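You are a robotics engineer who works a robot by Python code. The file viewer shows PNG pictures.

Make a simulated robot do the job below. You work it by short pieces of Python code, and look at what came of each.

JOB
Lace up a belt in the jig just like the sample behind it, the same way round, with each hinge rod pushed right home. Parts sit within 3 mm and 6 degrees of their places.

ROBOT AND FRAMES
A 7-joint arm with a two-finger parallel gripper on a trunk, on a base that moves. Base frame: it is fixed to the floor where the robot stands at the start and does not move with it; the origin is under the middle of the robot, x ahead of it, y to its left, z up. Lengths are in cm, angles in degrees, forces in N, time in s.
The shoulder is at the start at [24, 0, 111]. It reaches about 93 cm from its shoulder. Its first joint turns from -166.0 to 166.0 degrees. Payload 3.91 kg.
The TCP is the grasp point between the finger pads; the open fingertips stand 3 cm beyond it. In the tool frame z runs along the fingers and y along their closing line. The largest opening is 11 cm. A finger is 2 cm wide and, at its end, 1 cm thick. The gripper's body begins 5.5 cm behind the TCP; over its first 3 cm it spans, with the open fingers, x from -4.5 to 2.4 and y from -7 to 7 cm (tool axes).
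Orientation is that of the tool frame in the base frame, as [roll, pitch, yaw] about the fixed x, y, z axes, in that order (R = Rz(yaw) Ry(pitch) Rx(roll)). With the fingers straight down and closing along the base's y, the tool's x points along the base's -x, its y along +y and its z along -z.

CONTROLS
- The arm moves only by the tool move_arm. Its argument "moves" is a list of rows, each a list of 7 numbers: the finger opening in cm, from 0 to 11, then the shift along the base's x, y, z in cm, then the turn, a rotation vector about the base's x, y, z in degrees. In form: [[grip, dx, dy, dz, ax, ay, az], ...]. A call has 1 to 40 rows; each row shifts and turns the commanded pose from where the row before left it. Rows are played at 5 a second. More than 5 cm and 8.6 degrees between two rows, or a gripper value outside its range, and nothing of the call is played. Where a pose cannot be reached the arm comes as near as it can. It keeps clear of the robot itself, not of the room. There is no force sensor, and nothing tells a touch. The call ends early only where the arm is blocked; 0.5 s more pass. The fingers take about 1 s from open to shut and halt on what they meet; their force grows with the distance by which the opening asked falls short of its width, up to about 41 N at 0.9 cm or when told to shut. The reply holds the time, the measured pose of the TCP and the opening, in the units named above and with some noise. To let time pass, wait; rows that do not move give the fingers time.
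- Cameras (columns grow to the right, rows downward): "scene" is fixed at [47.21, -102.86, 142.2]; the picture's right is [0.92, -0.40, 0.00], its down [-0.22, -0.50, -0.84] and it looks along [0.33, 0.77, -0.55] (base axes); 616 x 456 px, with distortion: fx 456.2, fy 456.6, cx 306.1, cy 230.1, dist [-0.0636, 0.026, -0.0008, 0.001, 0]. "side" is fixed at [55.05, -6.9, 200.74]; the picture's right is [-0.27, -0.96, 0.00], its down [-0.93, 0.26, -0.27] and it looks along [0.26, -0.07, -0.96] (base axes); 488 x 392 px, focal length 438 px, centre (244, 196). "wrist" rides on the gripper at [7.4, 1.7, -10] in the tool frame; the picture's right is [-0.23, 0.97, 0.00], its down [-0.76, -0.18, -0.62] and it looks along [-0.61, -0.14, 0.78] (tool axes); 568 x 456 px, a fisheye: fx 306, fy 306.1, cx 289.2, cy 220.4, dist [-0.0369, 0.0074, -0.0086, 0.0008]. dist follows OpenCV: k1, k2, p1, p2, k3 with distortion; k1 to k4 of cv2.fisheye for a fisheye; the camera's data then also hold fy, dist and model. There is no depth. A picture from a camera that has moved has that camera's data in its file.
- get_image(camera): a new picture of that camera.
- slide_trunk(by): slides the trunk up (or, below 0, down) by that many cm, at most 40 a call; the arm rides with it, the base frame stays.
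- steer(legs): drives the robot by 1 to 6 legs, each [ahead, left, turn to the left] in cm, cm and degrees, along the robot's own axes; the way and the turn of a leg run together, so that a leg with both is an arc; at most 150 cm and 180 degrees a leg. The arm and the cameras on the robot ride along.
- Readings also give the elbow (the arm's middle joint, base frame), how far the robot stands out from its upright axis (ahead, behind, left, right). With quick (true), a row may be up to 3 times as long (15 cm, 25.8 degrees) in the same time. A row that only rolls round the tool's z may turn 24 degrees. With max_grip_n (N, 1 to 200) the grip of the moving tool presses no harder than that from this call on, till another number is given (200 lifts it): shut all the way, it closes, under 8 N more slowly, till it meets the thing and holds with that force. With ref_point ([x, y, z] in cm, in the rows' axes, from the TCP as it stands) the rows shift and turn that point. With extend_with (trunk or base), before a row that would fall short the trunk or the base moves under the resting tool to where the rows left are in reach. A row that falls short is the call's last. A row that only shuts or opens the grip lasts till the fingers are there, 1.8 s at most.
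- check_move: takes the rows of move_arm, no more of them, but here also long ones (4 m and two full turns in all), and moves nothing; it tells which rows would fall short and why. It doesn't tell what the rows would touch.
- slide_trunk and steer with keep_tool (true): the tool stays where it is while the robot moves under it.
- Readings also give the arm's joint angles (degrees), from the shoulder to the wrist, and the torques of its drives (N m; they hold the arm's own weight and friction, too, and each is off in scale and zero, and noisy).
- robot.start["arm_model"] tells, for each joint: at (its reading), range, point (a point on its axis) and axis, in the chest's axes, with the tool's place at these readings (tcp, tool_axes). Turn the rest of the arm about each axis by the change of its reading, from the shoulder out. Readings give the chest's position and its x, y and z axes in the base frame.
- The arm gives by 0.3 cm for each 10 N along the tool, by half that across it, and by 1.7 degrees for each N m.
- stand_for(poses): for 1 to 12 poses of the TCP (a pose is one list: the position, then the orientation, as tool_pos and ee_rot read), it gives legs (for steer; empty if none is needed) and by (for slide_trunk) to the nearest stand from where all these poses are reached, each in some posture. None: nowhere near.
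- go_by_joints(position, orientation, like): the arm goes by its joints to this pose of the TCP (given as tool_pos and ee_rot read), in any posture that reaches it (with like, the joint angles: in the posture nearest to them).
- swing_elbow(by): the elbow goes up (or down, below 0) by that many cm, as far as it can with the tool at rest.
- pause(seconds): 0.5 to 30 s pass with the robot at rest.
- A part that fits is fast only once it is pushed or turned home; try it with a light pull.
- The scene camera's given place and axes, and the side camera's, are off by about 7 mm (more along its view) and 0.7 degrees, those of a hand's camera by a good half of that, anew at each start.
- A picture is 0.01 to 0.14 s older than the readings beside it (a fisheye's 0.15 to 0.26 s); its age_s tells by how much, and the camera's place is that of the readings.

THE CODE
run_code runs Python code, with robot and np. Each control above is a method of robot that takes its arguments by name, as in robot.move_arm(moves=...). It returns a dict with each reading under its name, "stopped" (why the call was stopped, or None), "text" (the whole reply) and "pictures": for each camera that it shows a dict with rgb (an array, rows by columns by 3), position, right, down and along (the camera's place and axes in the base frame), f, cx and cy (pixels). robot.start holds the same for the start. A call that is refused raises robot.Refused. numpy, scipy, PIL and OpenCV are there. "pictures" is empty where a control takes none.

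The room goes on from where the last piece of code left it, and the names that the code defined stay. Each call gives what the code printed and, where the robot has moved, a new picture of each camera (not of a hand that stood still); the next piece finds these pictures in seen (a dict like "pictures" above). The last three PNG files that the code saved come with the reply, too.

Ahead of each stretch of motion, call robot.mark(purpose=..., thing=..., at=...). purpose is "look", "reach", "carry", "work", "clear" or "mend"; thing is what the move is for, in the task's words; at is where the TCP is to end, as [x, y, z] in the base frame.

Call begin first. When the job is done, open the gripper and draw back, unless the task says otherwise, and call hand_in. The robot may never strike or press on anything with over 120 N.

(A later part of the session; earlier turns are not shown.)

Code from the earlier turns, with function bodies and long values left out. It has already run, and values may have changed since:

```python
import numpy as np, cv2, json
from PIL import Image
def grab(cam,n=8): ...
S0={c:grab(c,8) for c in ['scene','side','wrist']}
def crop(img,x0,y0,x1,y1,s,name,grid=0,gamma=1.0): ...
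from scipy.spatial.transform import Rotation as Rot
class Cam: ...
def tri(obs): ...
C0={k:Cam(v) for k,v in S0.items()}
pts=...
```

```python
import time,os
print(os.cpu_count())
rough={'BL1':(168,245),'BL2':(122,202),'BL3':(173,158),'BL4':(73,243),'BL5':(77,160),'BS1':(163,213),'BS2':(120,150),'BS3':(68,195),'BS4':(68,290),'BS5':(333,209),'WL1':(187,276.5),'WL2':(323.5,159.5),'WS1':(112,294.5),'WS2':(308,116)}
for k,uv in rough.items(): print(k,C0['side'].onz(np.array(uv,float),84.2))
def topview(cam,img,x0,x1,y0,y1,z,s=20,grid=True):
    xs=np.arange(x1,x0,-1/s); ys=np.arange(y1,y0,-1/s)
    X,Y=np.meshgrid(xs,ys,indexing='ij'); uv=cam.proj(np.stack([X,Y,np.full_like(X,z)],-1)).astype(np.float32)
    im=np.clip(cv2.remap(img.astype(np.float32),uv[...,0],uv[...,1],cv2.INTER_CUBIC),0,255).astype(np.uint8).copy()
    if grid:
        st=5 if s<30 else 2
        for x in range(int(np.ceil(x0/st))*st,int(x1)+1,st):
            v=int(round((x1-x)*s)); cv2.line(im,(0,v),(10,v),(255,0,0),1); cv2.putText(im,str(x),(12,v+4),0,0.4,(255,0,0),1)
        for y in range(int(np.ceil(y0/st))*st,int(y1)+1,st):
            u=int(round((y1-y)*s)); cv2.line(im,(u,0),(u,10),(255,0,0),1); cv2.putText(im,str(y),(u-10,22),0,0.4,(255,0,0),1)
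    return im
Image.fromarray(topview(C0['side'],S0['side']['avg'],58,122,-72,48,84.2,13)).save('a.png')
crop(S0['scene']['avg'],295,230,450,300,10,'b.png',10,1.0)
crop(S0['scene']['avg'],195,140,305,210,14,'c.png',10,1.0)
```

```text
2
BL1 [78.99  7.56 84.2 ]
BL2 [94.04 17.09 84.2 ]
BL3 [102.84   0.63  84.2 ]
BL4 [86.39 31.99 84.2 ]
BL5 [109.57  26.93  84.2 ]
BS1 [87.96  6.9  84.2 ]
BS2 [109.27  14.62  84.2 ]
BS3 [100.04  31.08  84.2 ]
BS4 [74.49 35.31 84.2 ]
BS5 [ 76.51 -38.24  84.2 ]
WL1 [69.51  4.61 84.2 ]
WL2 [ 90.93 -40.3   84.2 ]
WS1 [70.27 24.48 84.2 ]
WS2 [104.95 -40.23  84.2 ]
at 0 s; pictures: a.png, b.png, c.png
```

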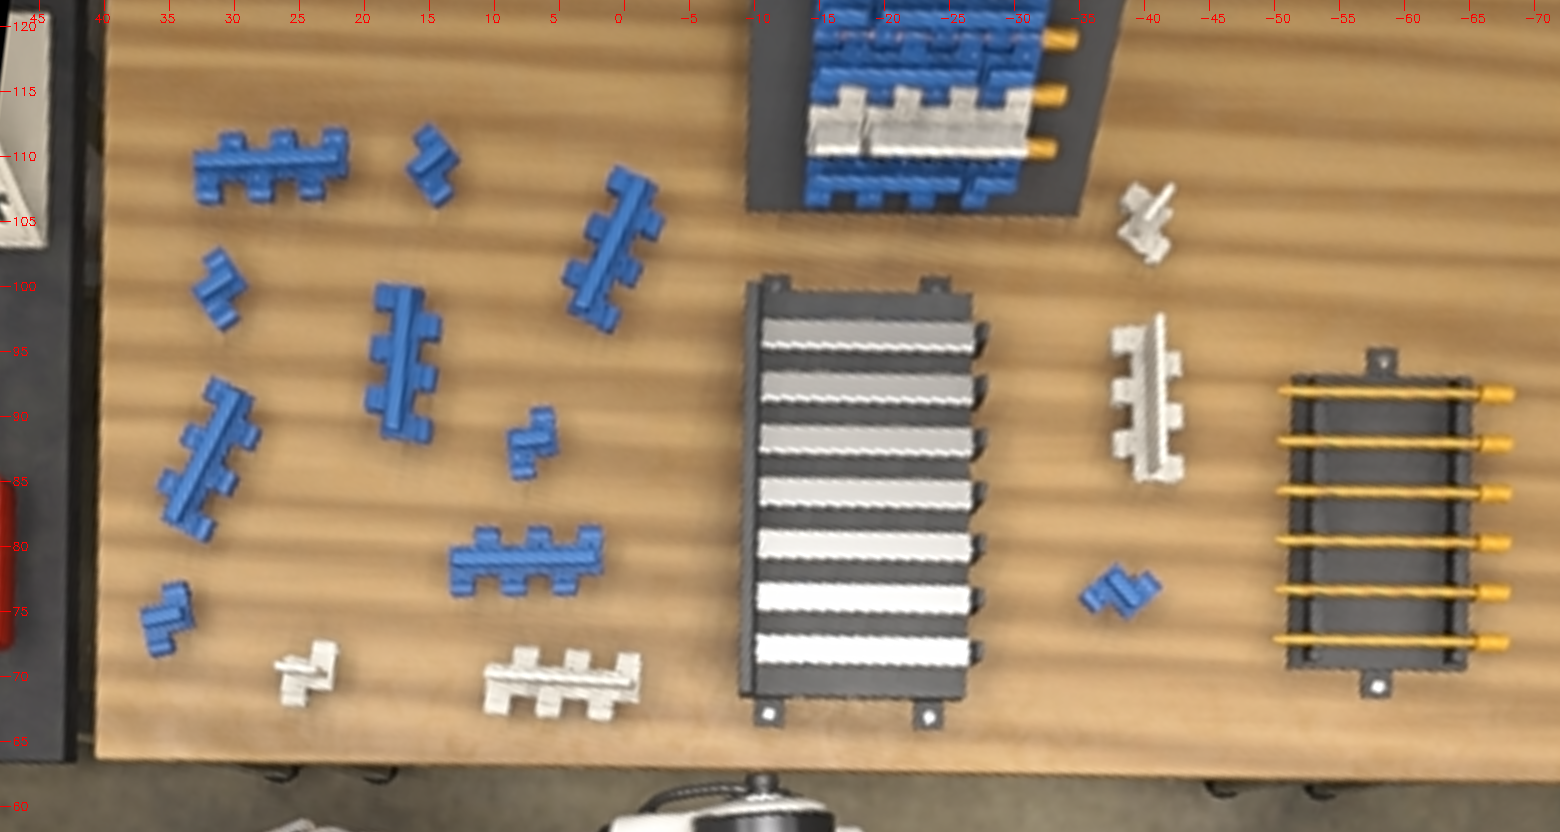

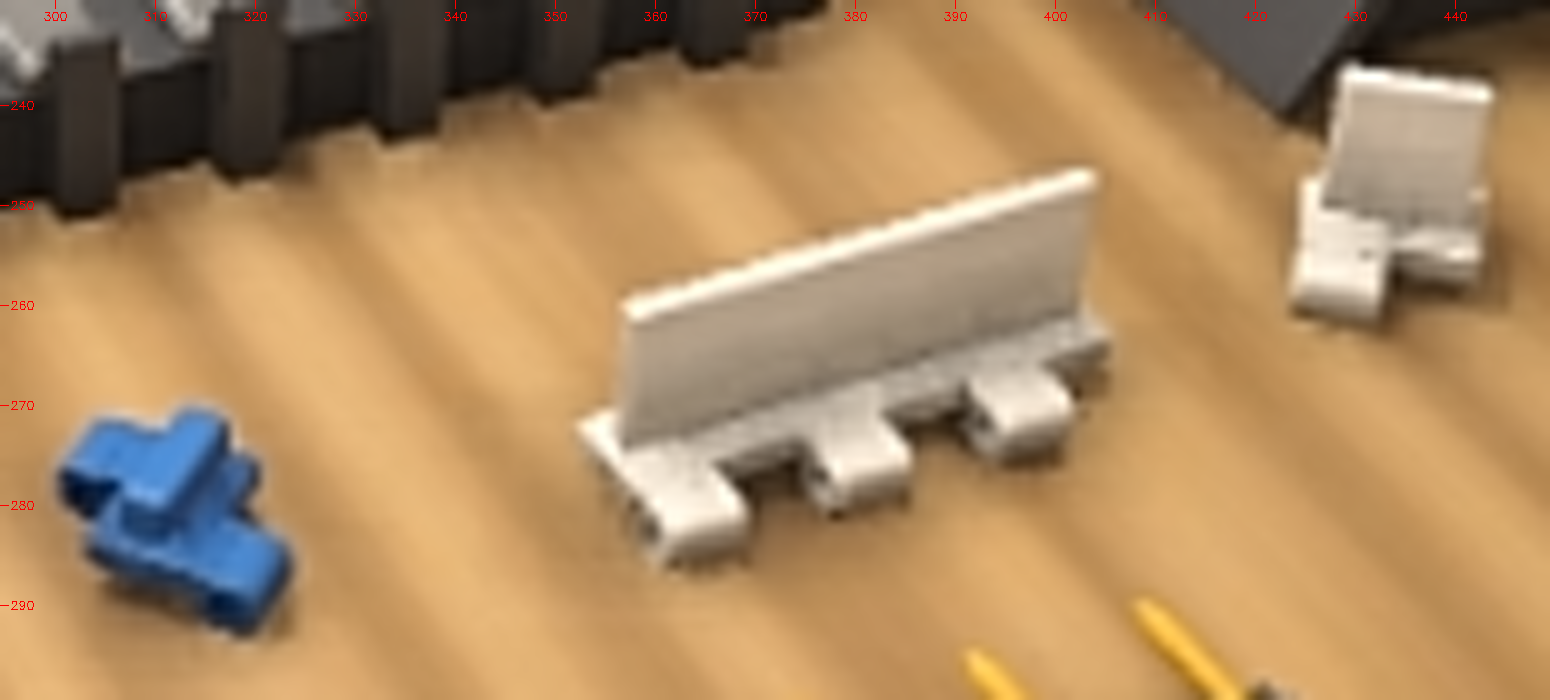

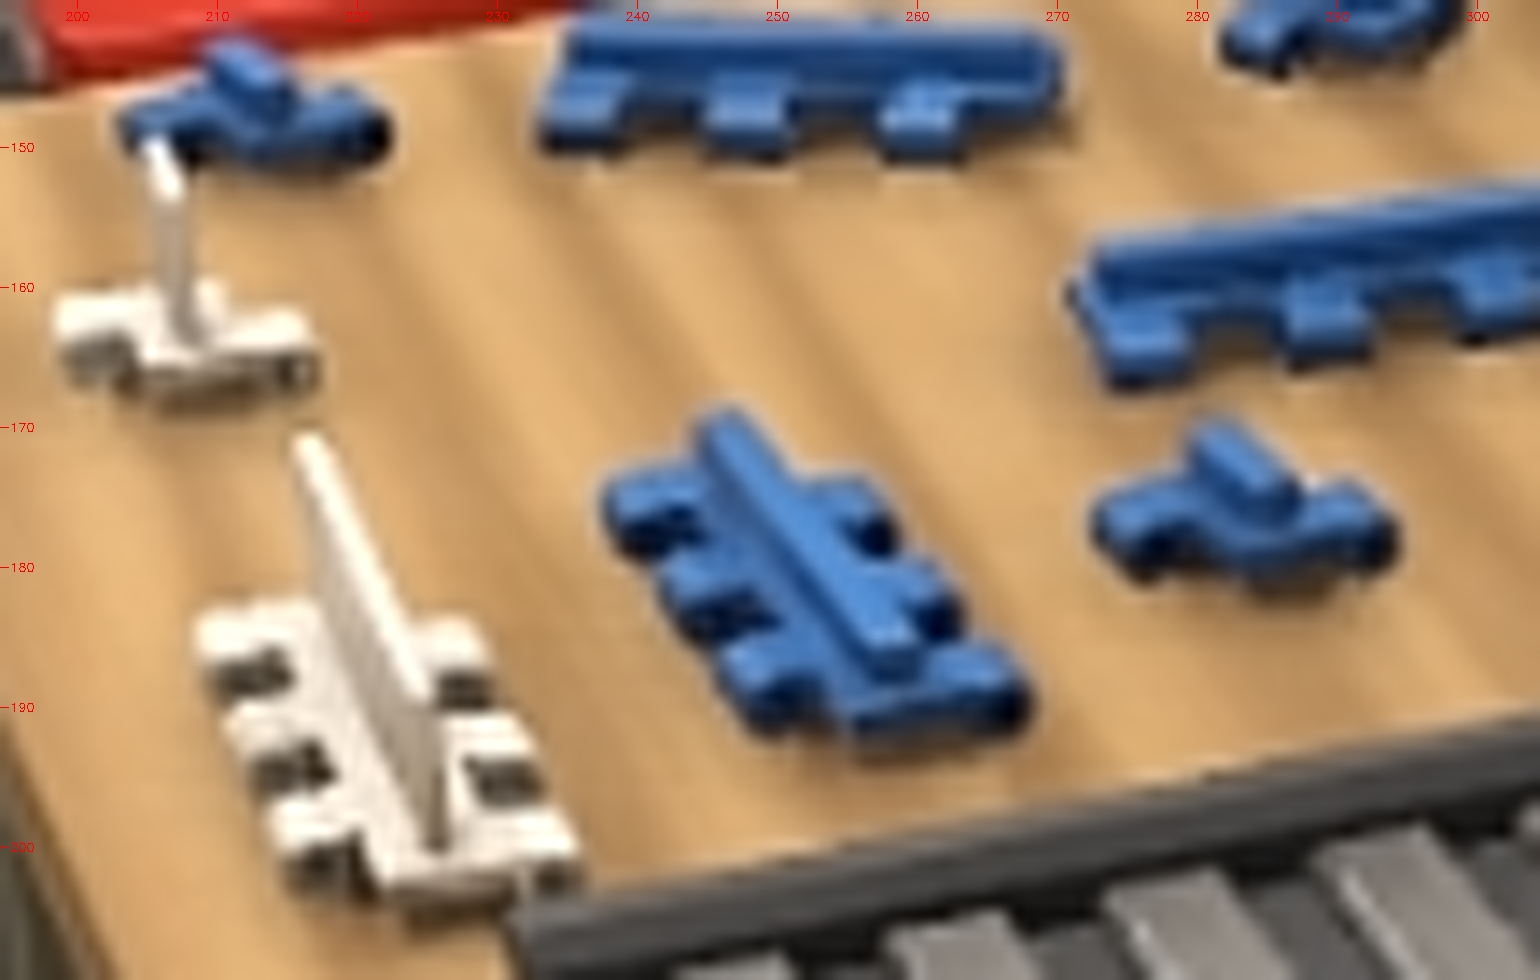

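```python
import shutil, importlib
print(shutil.which('gcc'),shutil.which('cc'),[m for m in ['numba','torch','jax','matplotlib','skimage'] if importlib.util.find_spec(m)])
def down(yaw): return [180,0,yaw]
z=87.3
poses=[[109.6,27,z]+down(90),[105,-40,z+2]+down(150),[69.5,4.6,z+2]+down(90),[74.5,35.3,z]+down(90),[76.5,-38,z]+down(140),[71.5,-16,z]+down(90),[95.5,-16,z]+down(90)]
print(robot.stand_for(poses=poses))
poses=[[72.3,-67,z]+down(90),[91,-67,z]+down(90),[73.5,-28,z+2]+down(90),[93.5,-28,z+2]+down(90)]
print(robot.stand_for(poses=poses))
```

```text
None None []
{'stopped': None, 'text': 'legs: [[37.5, -7.5, 0.0]]\nby: -30.0', 'legs': [[37.5, -7.5, 0.0]], 'by': -30.0, 'pictures': {}}
{'stopped': None, 'text': 'legs: [[22.5, -37.5, 0.0]]\nby: 0.0', 'legs': [[22.5, -37.5, 0.0]], 'by': 0.0, 'pictures': {}}
at 0 s; pictures: scene, wrist, side
```

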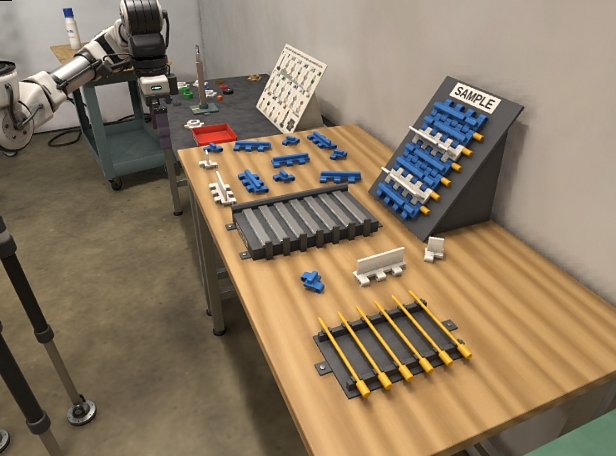

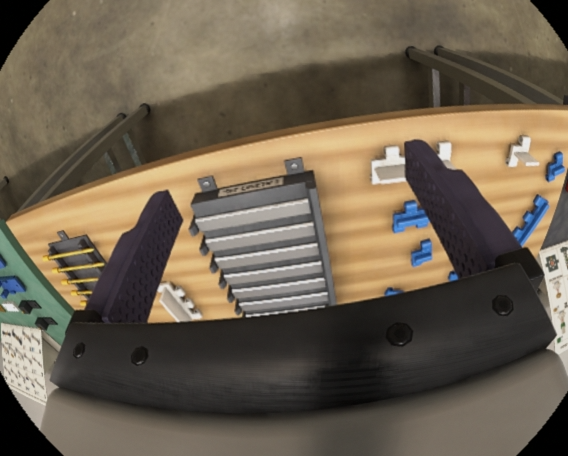

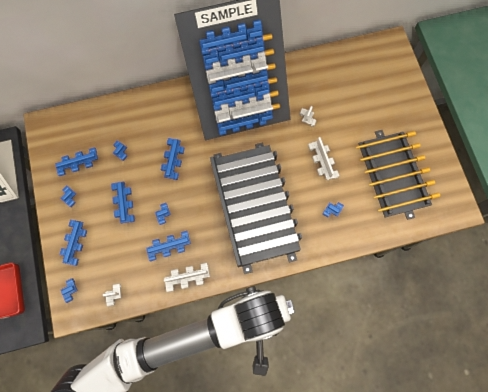

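```python
for uv in [(82,412),(2,440),(218,332),(178,213)]: print('scene',uv,C0['scene'].onz(np.array(uv,float),1.0))
for uv in [(145,108),(122,118),(412,52),(441,51),(5,180)]: print('wrist',uv,C0['wrist'].onz(np.array(uv,float),1.0))
for uv in [(105,327),(140,319),(404,250),(425,245)]: print('side',uv,C0['side'].onz(np.array(uv,float),1.0))
crop(S0['scene']['avg'],0,0,300,456,3,'a.png',20,0.7)
crop(S0['wrist']['avg'],0,0,568,260,3,'b.png',20,0.6)
crop(S0['side']['avg'],0,200,488,392,3,'c.png',20,0.7)
```

```text
scene (82, 412) [12.33 17.67  1.  ]
scene (2, 440) [-13.39  16.38   1.  ]
scene (218, 332) [67.1  37.04  1.  ]
scene (178, 213) [ 69.07 141.73   1.  ]
wrist (145, 108) [ 65.35 -75.29   1.  ]
wrist (122, 118) [ 65.41 -88.55   1.  ]
wrist (412, 52) [67.89 37.02  1.  ]
wrist (441, 51) [68.08 50.37  1.  ]
wrist (5, 180) [  62.95 -205.09    1.  ]
side (105, 327) [68.28 52.48  1.  ]
side (140, 319) [67.47 37.05  1.  ]
side (404, 250) [ 64.73 -85.69   1.  ]
side (425, 245) [ 64.29 -95.83   1.  ]
at 0 s; pictures: a.png, b.png, c.png
```

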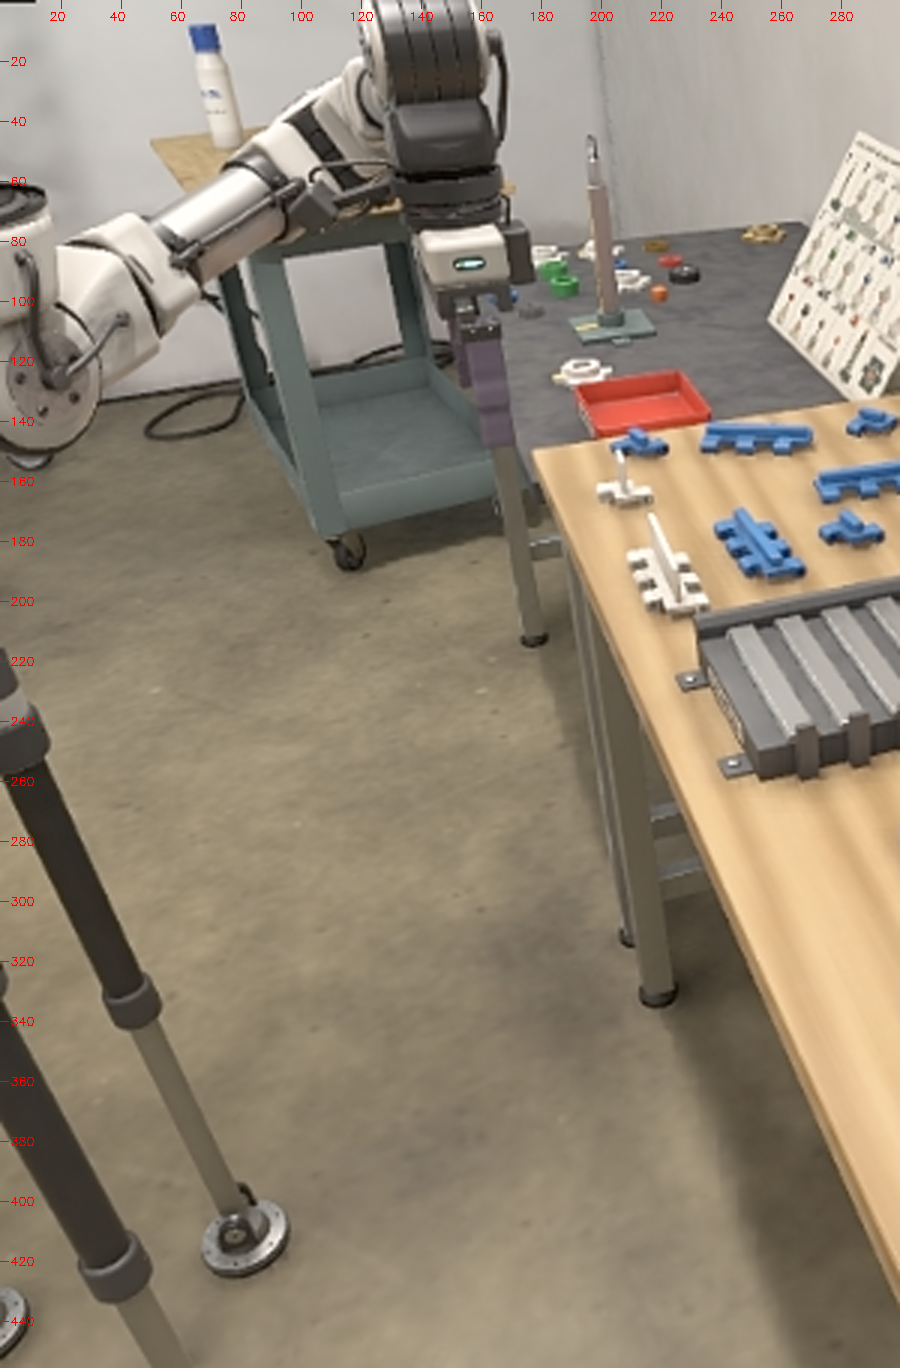

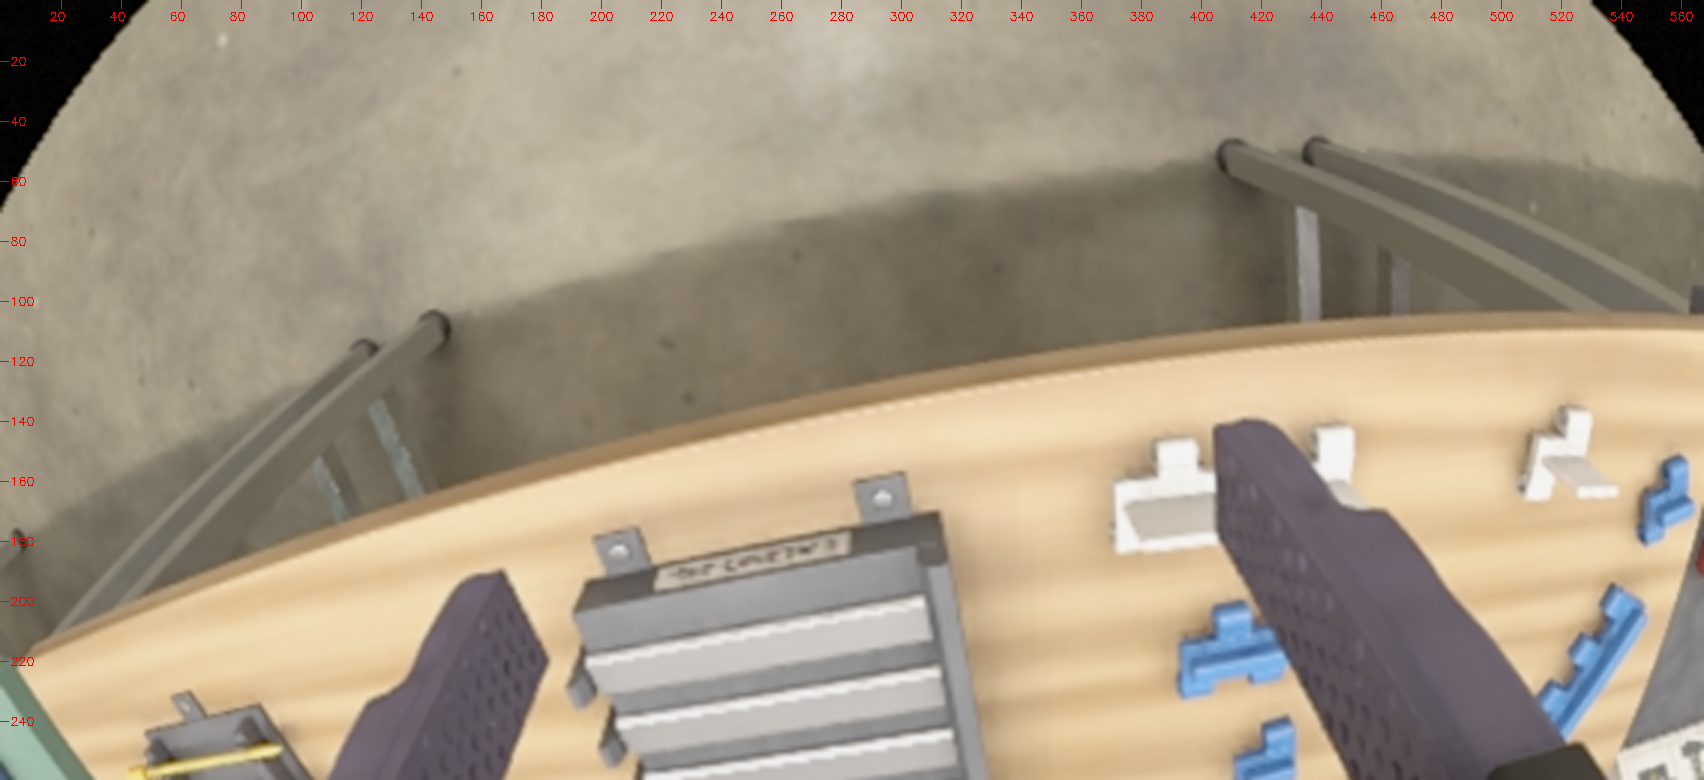

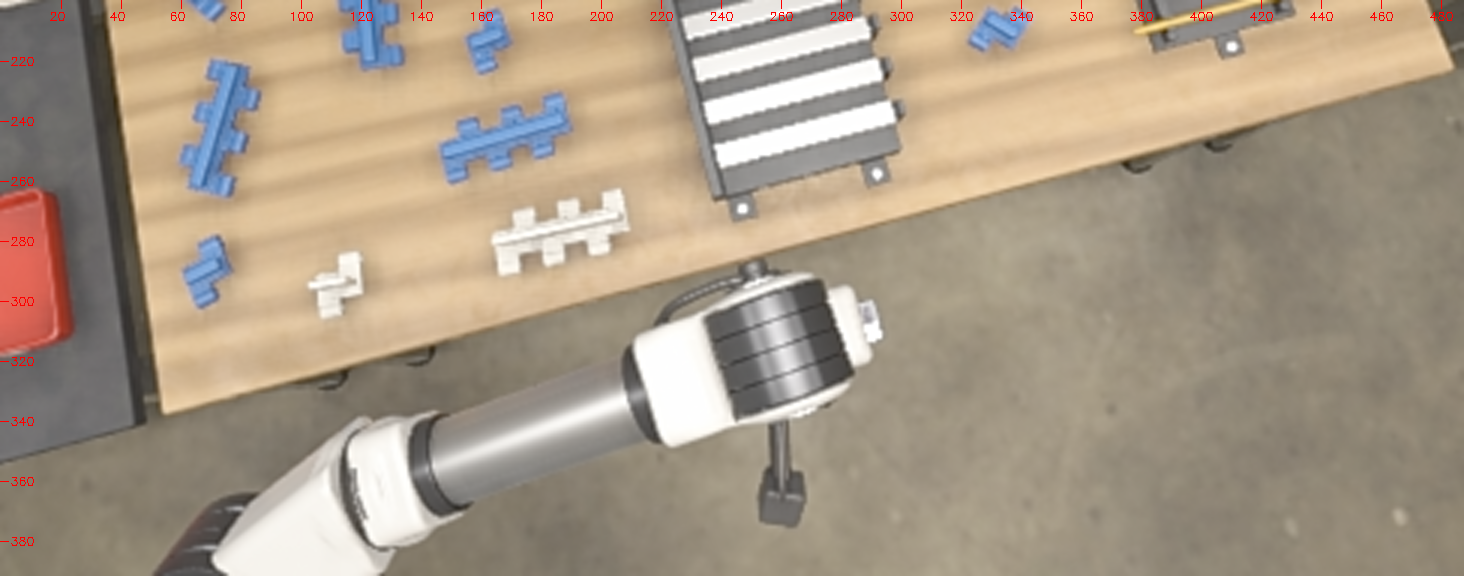

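```python
def planeview(cam,img,O,U,V,w,h,s):
    us=np.arange(0,w,1/s); vs=np.arange(h,0,-1/s); A,B=np.meshgrid(us,vs)
    uv=cam.proj(O+A[...,None]*U+B[...,None]*V).astype(np.float32)
    return np.clip(cv2.remap(img.astype(np.float32),uv[...,0],uv[...,1],cv2.INTER_CUBIC),0,255).astype(np.uint8)
BLc=np.array([106.15,-9.36,82.97]);BRc=np.array([105.82,-35.11,82.98]);TLc=np.array([126.63,-9.59,112.14])
U=BRc-BLc;U/=np.linalg.norm(U);V=TLc-BLc;V-=U*(U@V);V/=np.linalg.norm(V);N=np.cross(U,V);print(N)
ims=[planeview(C0[c],S0[c]['avg'],BLc+N*1.8,U,V,27,36,28) for c in ['scene','side']]
Image.fromarray(np.hstack(ims)).save('a.png')
```

```text
[-0.82  0.01  0.57]
at 0 s; pictures: a.png
```

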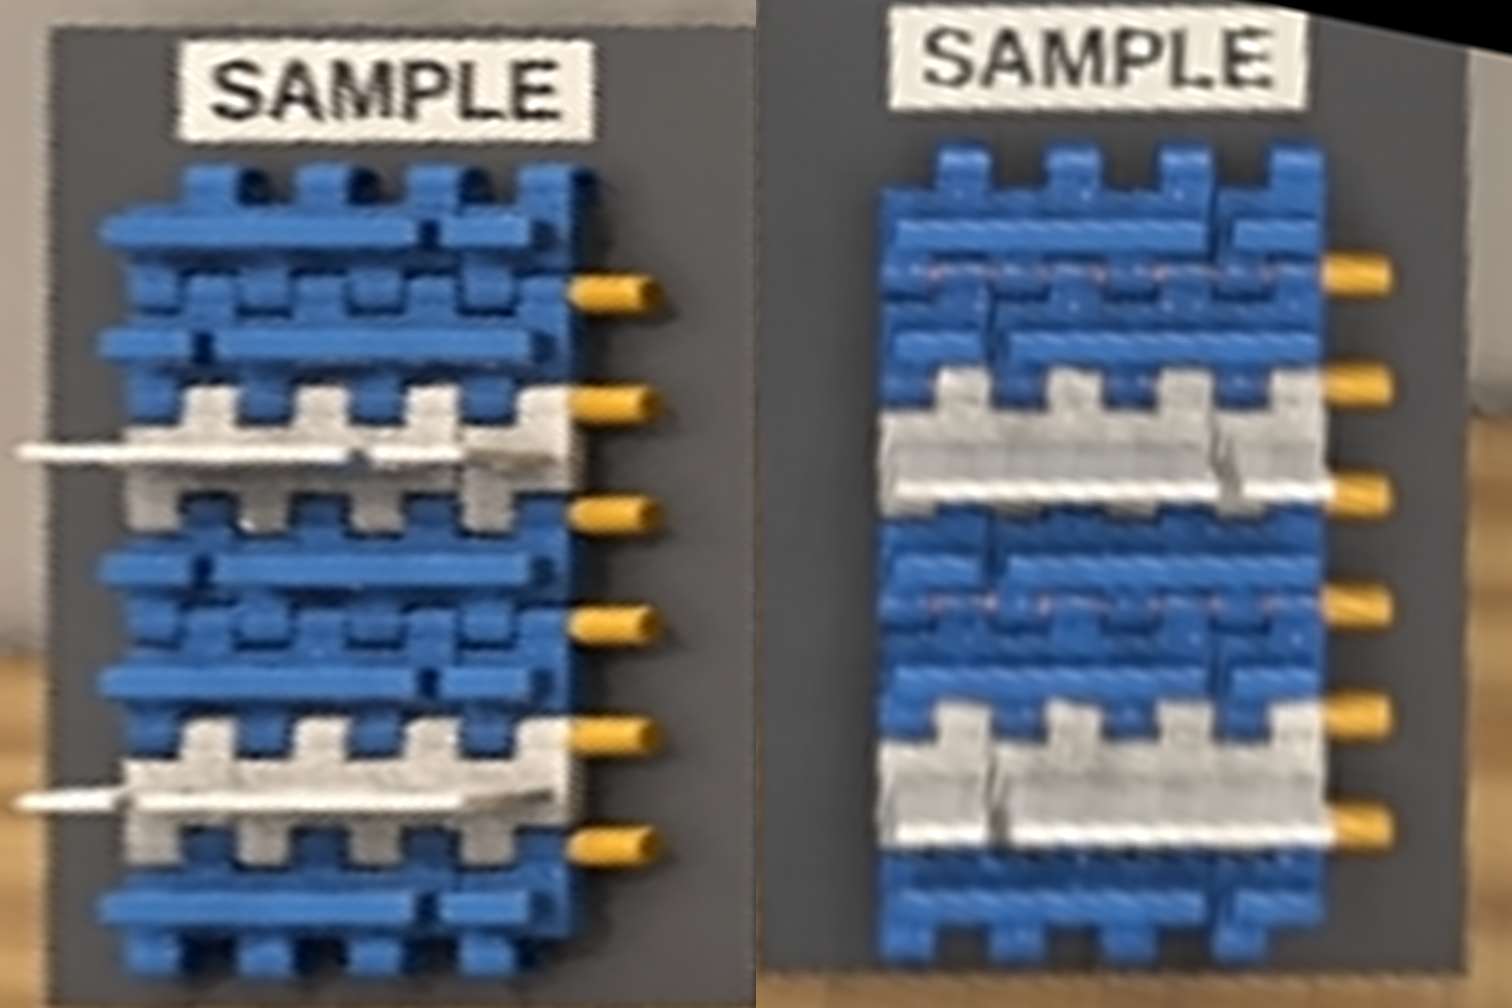

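```python
mods0={'BL1':(79,7.56,-88),'BL2':(94.04,17.09,-5),'BL3':(102.84,.63,-21),'BL4':(86.39,32,-21),'BL5':(109.57,26.93,-88),'BS1':(87.96,6.9,-83),'BS2':(109.27,14.62,-55),'BS3':(100.04,31.08,-50),'BS4':(74.49,35.31,-72),'BS5':(76.51,-38.24,-132),'WL1':(69.51,4.61,-92),'WL2':(90.93,-40.3,0),'WS1':(70.27,24.48,-90),'WS2':(104.95,-40.23,-35)}
for bx,by in [(25,-2),(22,-2)]:
    print(bx,by)
    for k,(x,y,psi) in list(mods0.items())+[('r1',(71.4,-16,-90)),('r7',(95.4,-24,-90))]:
        z=87.4 if k[0]!='W' else 88.7
        r=robot.stand_for(poses=[[x-bx,y-by,z,180,0,psi],[x-bx,y-by,z+8,180,0,psi]])
        print('  ',k,r['legs'],r['by'])
```

```text
25 -2
   BL1 [] 0.0
   BL2 [] 0.0
   BL3 [] 0.0
   BL4 [] 0.0
   BL5 [[7.5, 7.5, 0.0]] 0.0
   BS1 [] 0.0
   BS2 [[7.5, 0.0, 0.0]] 0.0
   BS3 [[0.0, 7.5, 0.0]] 0.0
   BS4 [] 0.0
   BS5 [] 0.0
   WL1 [[-7.5, 0.0, 0.0]] 0.0
   WL2 [] 0.0
   WS1 [] 0.0
   WS2 [[7.5, -7.5, 0.0]] 0.0
   r1 [] -10.0
   r7 [] 0.0
22 -2
   BL1 [] 0.0
   BL2 [] 0.0
   BL3 [] 0.0
   BL4 [] 0.0
   BL5 [[15.0, 0.0, 0.0]] 0.0
   BS1 [] 0.0
   BS2 [[7.5, 7.5, 0.0]] 0.0
   BS3 [[7.5, 0.0, 0.0]] 0.0
   BS4 [] 0.0
   BS5 [] 0.0
   WL1 [[0.0, -7.5, 0.0]] 0.0
   WL2 [[7.5, 0.0, 0.0]] 0.0
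   WS1 [] 0.0
   WS2 [[15.0, -7.5, 0.0]] 0.0
   r1 [] 0.0
   r7 [] 0.0
at 0 s; pictures: scene, wrist, side
```

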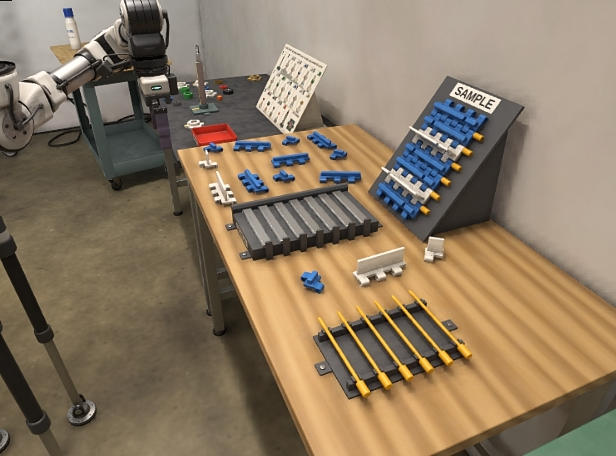

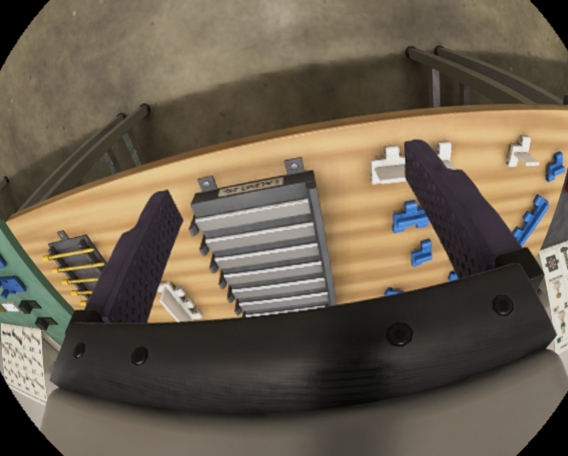

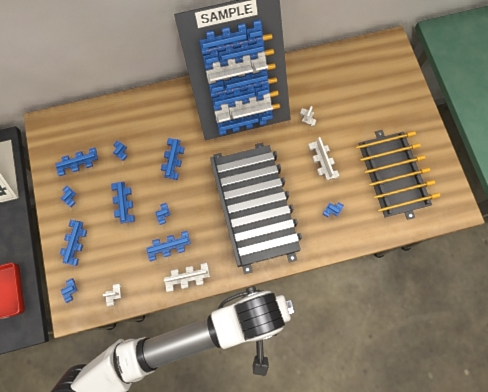

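```python
p0=np.array(robot.start['tool_pos'])
def chk(tgt,psi,via=None):
    rows=[]; p=p0.copy(); a=180
    for q,b in (via or [])+[(tgt,psi)]:
        q=np.array(q,float); rows.append([3,*(q-p),0,0,(b%360 if b<-1e-9 else b+360)-a]); a+=rows[-1][6]; p=q
    r=robot.check_move(moves=rows); return r['text']
for bx,by in [(25,-2),(25,8)]:
    for k in ['BL5','BS2','BS3','WL1','WS1','WS2','BS5','WL2']:
        x,y,psi=mods0[k]; z=87.4 if k[0]!='W' else 88.7
        print(bx,by,k,round(np.hypot(x-bx-24,y-by),1),chk([x-bx,y-by,z],psi,[([x-bx,y-by,z+8],psi)]))
    for x,y in [(71.4,-16),(71.4,-24),(95.4,-24)]:
        print(bx,by,x,y,chk([x-bx,y-by,90],-90))
```

```text
25 -2 BL5 67.1 every row is in reach
25 -2 BS2 62.5 every row is in reach
25 -2 BS3 60.8 every row is in reach
25 -2 WL1 21.5 would fall short: row 1, 2 (row 1: joint 4 at its end (1 is at the shoulder); short by 9.8 cm and 38.0 degrees; the last pose is in reach with the trunk moved by -20.0 cm; with extend_with the robot looks for a place from which the rows are in reach)
25 -2 WS1 34.0 every row is in reach
25 -2 WS2 67.8 every row is in reach
25 -2 BS5 45.5 every row is in reach
25 -2 WL2 56.8 every row is in reach
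25 -2 71.4 -16 would fall short: row 1 (row 1: joint 4 at its end (1 is at the shoulder); short by 2.7 cm and 11.0 degrees; the last pose is in reach with the trunk moved by -10.0 cm; with extend_with the robot looks for a place from which the rows are in reach)
25 -2 71.4 -24 every row is in reach
25 -2 95.4 -24 every row is in reach
25 8 BL5 63.5 every row is in reach
25 8 BS2 60.6 every row is in reach
25 8 BS3 56.0 every row is in reach
25 8 WL1 20.8 would fall short: row 1, 2 (row 1: joint 4 at its end (1 is at the shoulder); short by 6.7 cm and 34.0 degrees; the last pose is in reach with the trunk moved by -20.0 cm; with extend_with the robot looks for a place from which the rows are in reach)
25 8 WS1 26.9 would fall short: row 2 (row 2: joint 4 at its end (1 is at the shoulder); short by 3.9 cm and 0.0 degrees; the last pose is in reach with the trunk moved by 5.0 cm; with extend_with the robot looks for a place from which the rows are in reach)
25 8 WS2 73.9 would fall short: row 1, 2 (row 1: the arm is stretched; short by 2.0 cm and 6.0 degrees; no clear posture reaches the last pose from here; it does with the base 10.0 cm ahead and 0.0 to the left; it does with the tool turned by [-17.0, -25.0, 0.0] degrees about the base axes; with extend_with the robot looks for a place from which the rows are in reach)
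25 8 BS5 53.8 every row is in reach
25 8 WL2 64.0 every row is in reach
25 8 71.4 -16 every row is in reach
25 8 71.4 -24 every row is in reach
25 8 95.4 -24 every row is in reach
at 0 s; pictures: scene, wrist, side
```

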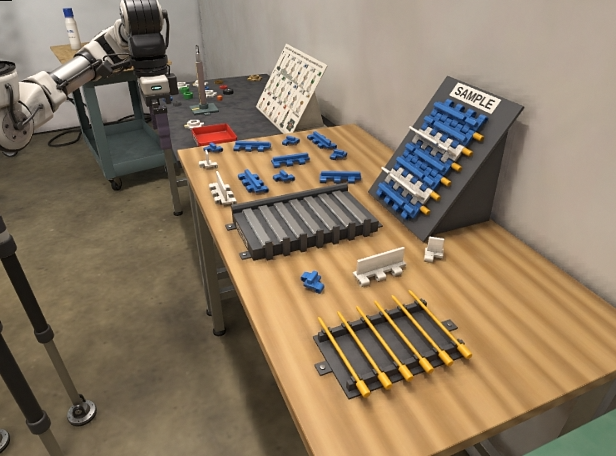

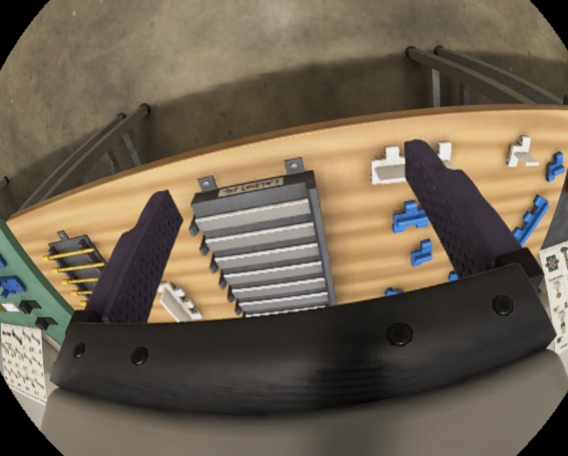

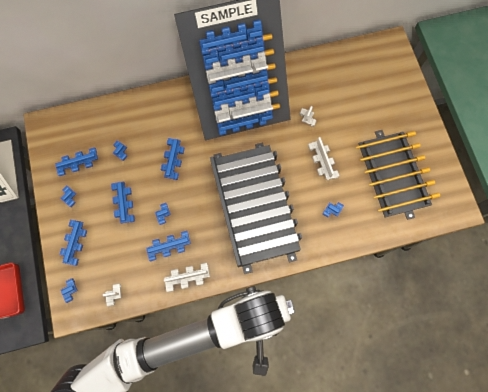

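```python
robot.mark(purpose='reach',thing='long blue belt module',at=[79,7.6,87.5])
r=robot.steer(legs=[[22,8,0]])
print(r['text'])
LOG=[r]
S1={c:grab(c,6) for c in ['scene','side','wrist']}
for p in S1['wrist']['all']: print(p['position'],p['along']*100,p['right']*100)
```

```text
clock: 2.0
tool_pos: [76.58, -1.35, 109.35]
ee_rot: [-180.0, 0.0, -179.8]
gripper_width: 11.0
joint angles: [-48.7, 99.0, 60.6, 129.2, 63.6, 106.1, 93.4]
joint torques: [-0.06, 13.18, -7.48, -2.56, 0.12, 0.15, 0.0]
elbow: [71.26, 32.41, 118.39]
trunk travel left (down, up): [-62.5, 5.7]
robot x, y, heading: [21.51, 8.12, 0.4]
stands out: [59.7, 34.0, 34.0, 34.0]
chest position: [35.71, 8.13, 110.98]
chest axes: [[1.0, 0.0017, -0.0005], [-0.0017, 1.0, -0.0002], [0.0005, 0.0002, 1.0]]
[ 69.11   0.51 119.14] [ 60.71 -14.22 -78.18] [22.68 97.39 -0.11]
[ 69.11   0.51 119.14] [ 60.71 -14.22 -78.18] [22.68 97.39 -0.11]
[ 69.11   0.51 119.14] [ 60.71 -14.22 -78.18] [22.68 97.39 -0.11]
[ 69.11   0.51 119.14] [ 60.71 -14.22 -78.18] [22.68 97.39 -0.11]
[ 69.11   0.51 119.14] [ 60.71 -14.22 -78.18] [22.68 97.39 -0.11]
[ 69.11   0.51 119.14] [ 60.71 -14.22 -78.18] [22.68 97.39 -0.11]
at 2 s; pictures: scene, wrist, side
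```

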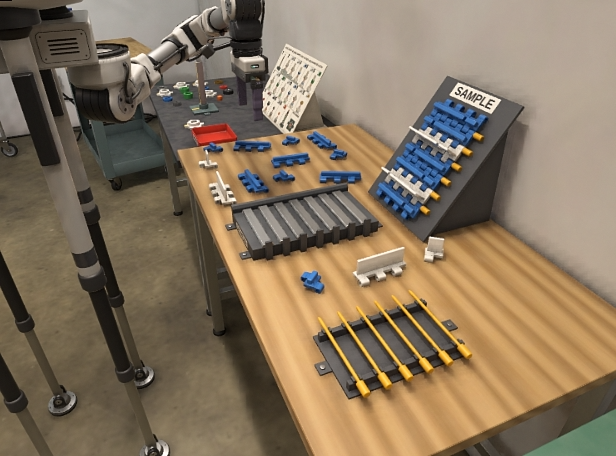

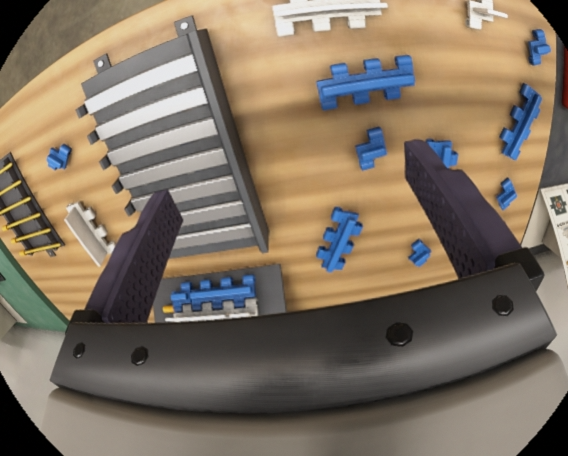

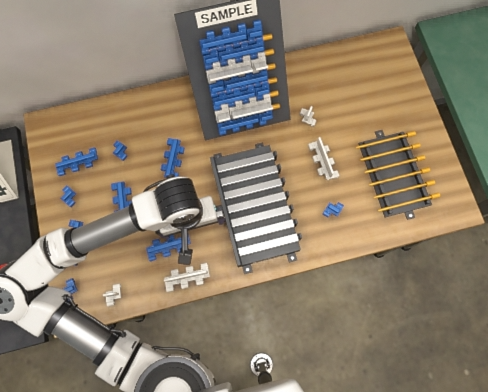

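```python
from scipy.spatial.transform import Slerp
def Rdown(psi,tilt=0):
    R=Rot.from_euler('xyz',[180,0,psi],degrees=True)
    return R*Rot.from_rotvec([0,np.radians(tilt),0])
def Rread(r): return Rot.from_euler('xyz',r['ee_rot'],degrees=True)
CMD={'p':np.array([76.53,-1.28,109.28]),'R':Rdown(180.1),'g':11.0}
def plan(wps,acc=1.6,start=None):
    # wps: dicts p, R (opt), g (opt), r corner radius, v speed cap (cm/row) of the leg that ends here
    st=start or CMD
    Pp=[st['p']];Rr=[st['R']];Gg=[st['g']];Vv=[];Cr=[0]
    for w in wps:
        Pp.append(np.array(w['p'],float));Rr.append(w.get('R',Rr[-1]));Gg.append(w.get('g',Gg[-1]));Vv.append(w.get('v',4.6));Cr.append(w.get('r',0))
    n=len(Pp)-1
    Ls=[max(np.linalg.norm(Pp[i+1]-Pp[i]),np.degrees((Rr[i+1]*Rr[i].inv()).magnitude())*0.2,1e-3) for i in range(n)]
    S=np.r_[0,np.cumsum(Ls)]; s=np.linspace(0,S[-1],1500)
    sl=Slerp(S,Rot.concatenate(Rr)); rv=(sl(s)*Rr[0].inv())
    # unwrapped rotation vectors
    q=rv.as_quat()
    for i in range(1,len(q)):
        if q[i]@q[i-1]<0:q[i]*=-1
    Y=np.c_[np.stack([np.interp(s,S,np.array(Pp)[:,k]) for k in range(3)],1),q]
    def at(x): return np.array([np.interp(x,s,Y0[:,k]) for k in range(7)])
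    Y0=Y.copy()
    for i in range(1,n):
        rr=min(Cr[i],Ls[i-1]*(0.5 if i>1 and Cr[i-1]>0 else 0.95),Ls[i]*(0.5 if Cr[i+1]>0 else 0.95))
        if rr>0:
            m=(s>S[i]-rr)&(s<S[i]+rr); t=((s[m]-S[i]+rr)/(2*rr))[:,None]
            Y[m]=(1-t)**2*at(S[i]-rr)+2*t*(1-t)*at(S[i])+t*t*at(S[i]+rr)
    Rs=Rot.from_quat(Y[:,3:])*Rr[0]
    dl=np.linalg.norm(np.diff(Y[:,:3],axis=0),axis=1); da=np.degrees((Rs[1:]*Rs[:-1].inv()).magnitude())
    d=np.maximum(np.maximum(dl,da*4.6/8.0),1e-7)
    seg=np.clip(np.searchsorted(S,s[1:]-1e-9)-1,0,n-1); vc=np.array(Vv)[seg]
    v=np.r_[0.0,np.minimum(vc[:-1],vc[1:]),0.0]
    for i in range(1,n):
        if Cr[i]==0 and not wps[i-1].get('thru'): v[np.argmin(abs(s-S[i]))]=0.3
    for i in range(1,len(v)): v[i]=min(v[i],np.sqrt(v[i-1]**2+2*acc*d[i-1]))
    for i in range(len(v)-2,-1,-1): v[i]=min(v[i],np.sqrt(v[i+1]**2+2*acc*d[i]))
    T=np.r_[0,np.cumsum(2*d/(v[1:]+v[:-1]+1e-9))]; N=max(1,int(np.ceil(T[-1])))
    si=np.interp(np.linspace(0,T[-1],N+1),T,s)
    pos=np.stack([np.interp(si,s,Y[:,k]) for k in range(3)],1); Ri=Slerp(s,Rs)(np.clip(si,0,s[-1])); g=np.interp(si,S,Gg)
    rows=[[float(g[i+1]),*map(float,pos[i+1]-pos[i]),*map(float,np.degrees((Ri[i+1]*Ri[i].inv()).as_rotvec()))] for i in range(N)]
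    # openings change in steps of at least 0.3 cm
    last=Gg[0]
    for i,rw in enumerate(rows):
        nxt=Gg[min(n,max(1,int(np.searchsorted(S,si[i+1]-1e-9))))]
        if abs(rw[0]-nxt)<0.35: rw[0]=float(nxt)
        if abs(rw[0]-last)<0.35 and rw[0]!=nxt: rw[0]=float(last)
        last=rw[0]
    return rows,{'p':Pp[-1],'R':Rr[-1],'g':Gg[-1]}
HIST=[]
def play(rows,end=None,show=True,**kw):
    global CMD,LAST
    if end is None:
        p=CMD['p'].copy();R=CMD['R']
        for rw in rows: p=p+np.array(rw[1:4]); R=Rot.from_rotvec(np.radians(rw[4:7]))*R
        end={'p':p,'R':R,'g':rows[-1][0]}
    for i in range(0,len(rows),40):
        r=robot.move_arm(moves=rows[i:i+40],**kw); LAST=r
        if r['stopped']: break
    CMD=dict(end)
    e=np.array(r['tool_pos'])-CMD['p']; er=np.degrees((Rread(r)*CMD['R'].inv()).as_rotvec())
    HIST.append(dict(cmd=dict(CMD),r={k:v for k,v in r.items() if k!='pictures'}))
    if show or r['stopped']: print('t',r['clock'],'rows',len(rows),'cmd',CMD['p'],'err',e,'rot',er,'grip',r['gripper_width'],'stopped',r['stopped'],'J',r['joint angles'],'Tq',r['joint torques'])
    if r['stopped'] or 'short' in r['text']: print(r['text'])
    return r
def go(wps,acc=1.6,check=True,pre=[],post=[],**kw):
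    rows,end=plan(wps,acc); rows=pre+rows+post
    if post: end['g']=post[-1][0]
    if check:
        t=robot.check_move(moves=rows[:40])['text']
        if 'every row is in reach' not in t: raise RuntimeError(t)
    return play(rows,end,**kw)
rows,end=plan([dict(p=[79,7.5,97],R=Rdown(-88),g=3.0,r=4),dict(p=[79,7.5,92.5])])
print(np.array(rows))
r=go([dict(p=[79,7.5,97],R=Rdown(-88),g=3.0,r=4),dict(p=[79,7.5,92.5])])
print(r['text']); print(r['pictures'].keys())
S2={c:grab(c,6) for c in ['scene','side','wrist']}
crop(S2['wrist']['avg'],120,40,460,340,4,'a.png',20,0.8)
```

```text
[[11.    0.04  0.13 -0.18  0.    0.    1.34]
 [10.53  0.11  0.39 -0.54 -0.    0.    4.03]
 [ 9.95  0.18  0.64 -0.9  -0.    0.    6.71]
 [ 9.26  0.21  0.75 -1.05 -0.   -0.    7.86]
 [ 8.58  0.21  0.75 -1.05 -0.    0.    7.86]
 [ 7.89  0.21  0.75 -1.05 -0.    0.    7.86]
 [ 7.21  0.21  0.75 -1.05  0.    0.    7.86]
 [ 6.52  0.21  0.75 -1.05 -0.   -0.    7.86]
 [ 5.84  0.21  0.75 -1.05 -0.    0.    7.86]
 [ 5.16  0.21  0.75 -1.05  0.    0.    7.86]
 [ 4.46  0.21  0.75 -1.08  0.   -0.    7.86]
 [ 3.6   0.21  0.75 -1.45 -0.    0.    7.86]
 [ 3.    0.18  0.64 -2.2   0.    0.    6.71]
 [ 3.    0.06  0.22 -2.3  -0.   -0.    2.29]
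 [ 3.    0.    0.   -0.77  0.    0.    0.02]]
t 5.4 rows 15 cmd [79.   7.5 92.5] err [ 0.06 -0.13 -0.02] rot [-0.01  0.2  -0.3 ] grip 2.98 stopped None J [-67.0, 104.7, 91.5, 136.2, 80.6, 78.5, 20.4] Tq [-0.41, 12.27, -7.35, -1.38, 0.21, -0.01, -0.04]
clock: 5.4
tool_pos: [79.06, 7.37, 92.48]
ee_rot: [179.8, 0.0, -88.3]
gripper_width: 2.98
joint angles: [-67.0, 104.7, 91.5, 136.2, 80.6, 78.5, 20.4]
joint torques: [-0.41, 12.27, -7.35, -1.38, 0.21, -0.01, -0.04]
elbow: [62.7, 38.79, 119.69]
joints allow a turn about the tool's z of: [150.0, -190.0]
trunk travel left (down, up): [-62.5, 5.7]
robot x, y, heading: [21.56, 8.14, 0.4]
stands out: [62.9, 34.0, 37.6, 34.0]
chest position: [35.87, 8.12, 110.72]
chest axes: [[1.0, 0.0017, 0.0], [-0.0017, 1.0, 0.0], [0.0, 0.0, 1.0]]
dict_keys([])
at 5 s; pictures: scene, wrist, side, a.png
```

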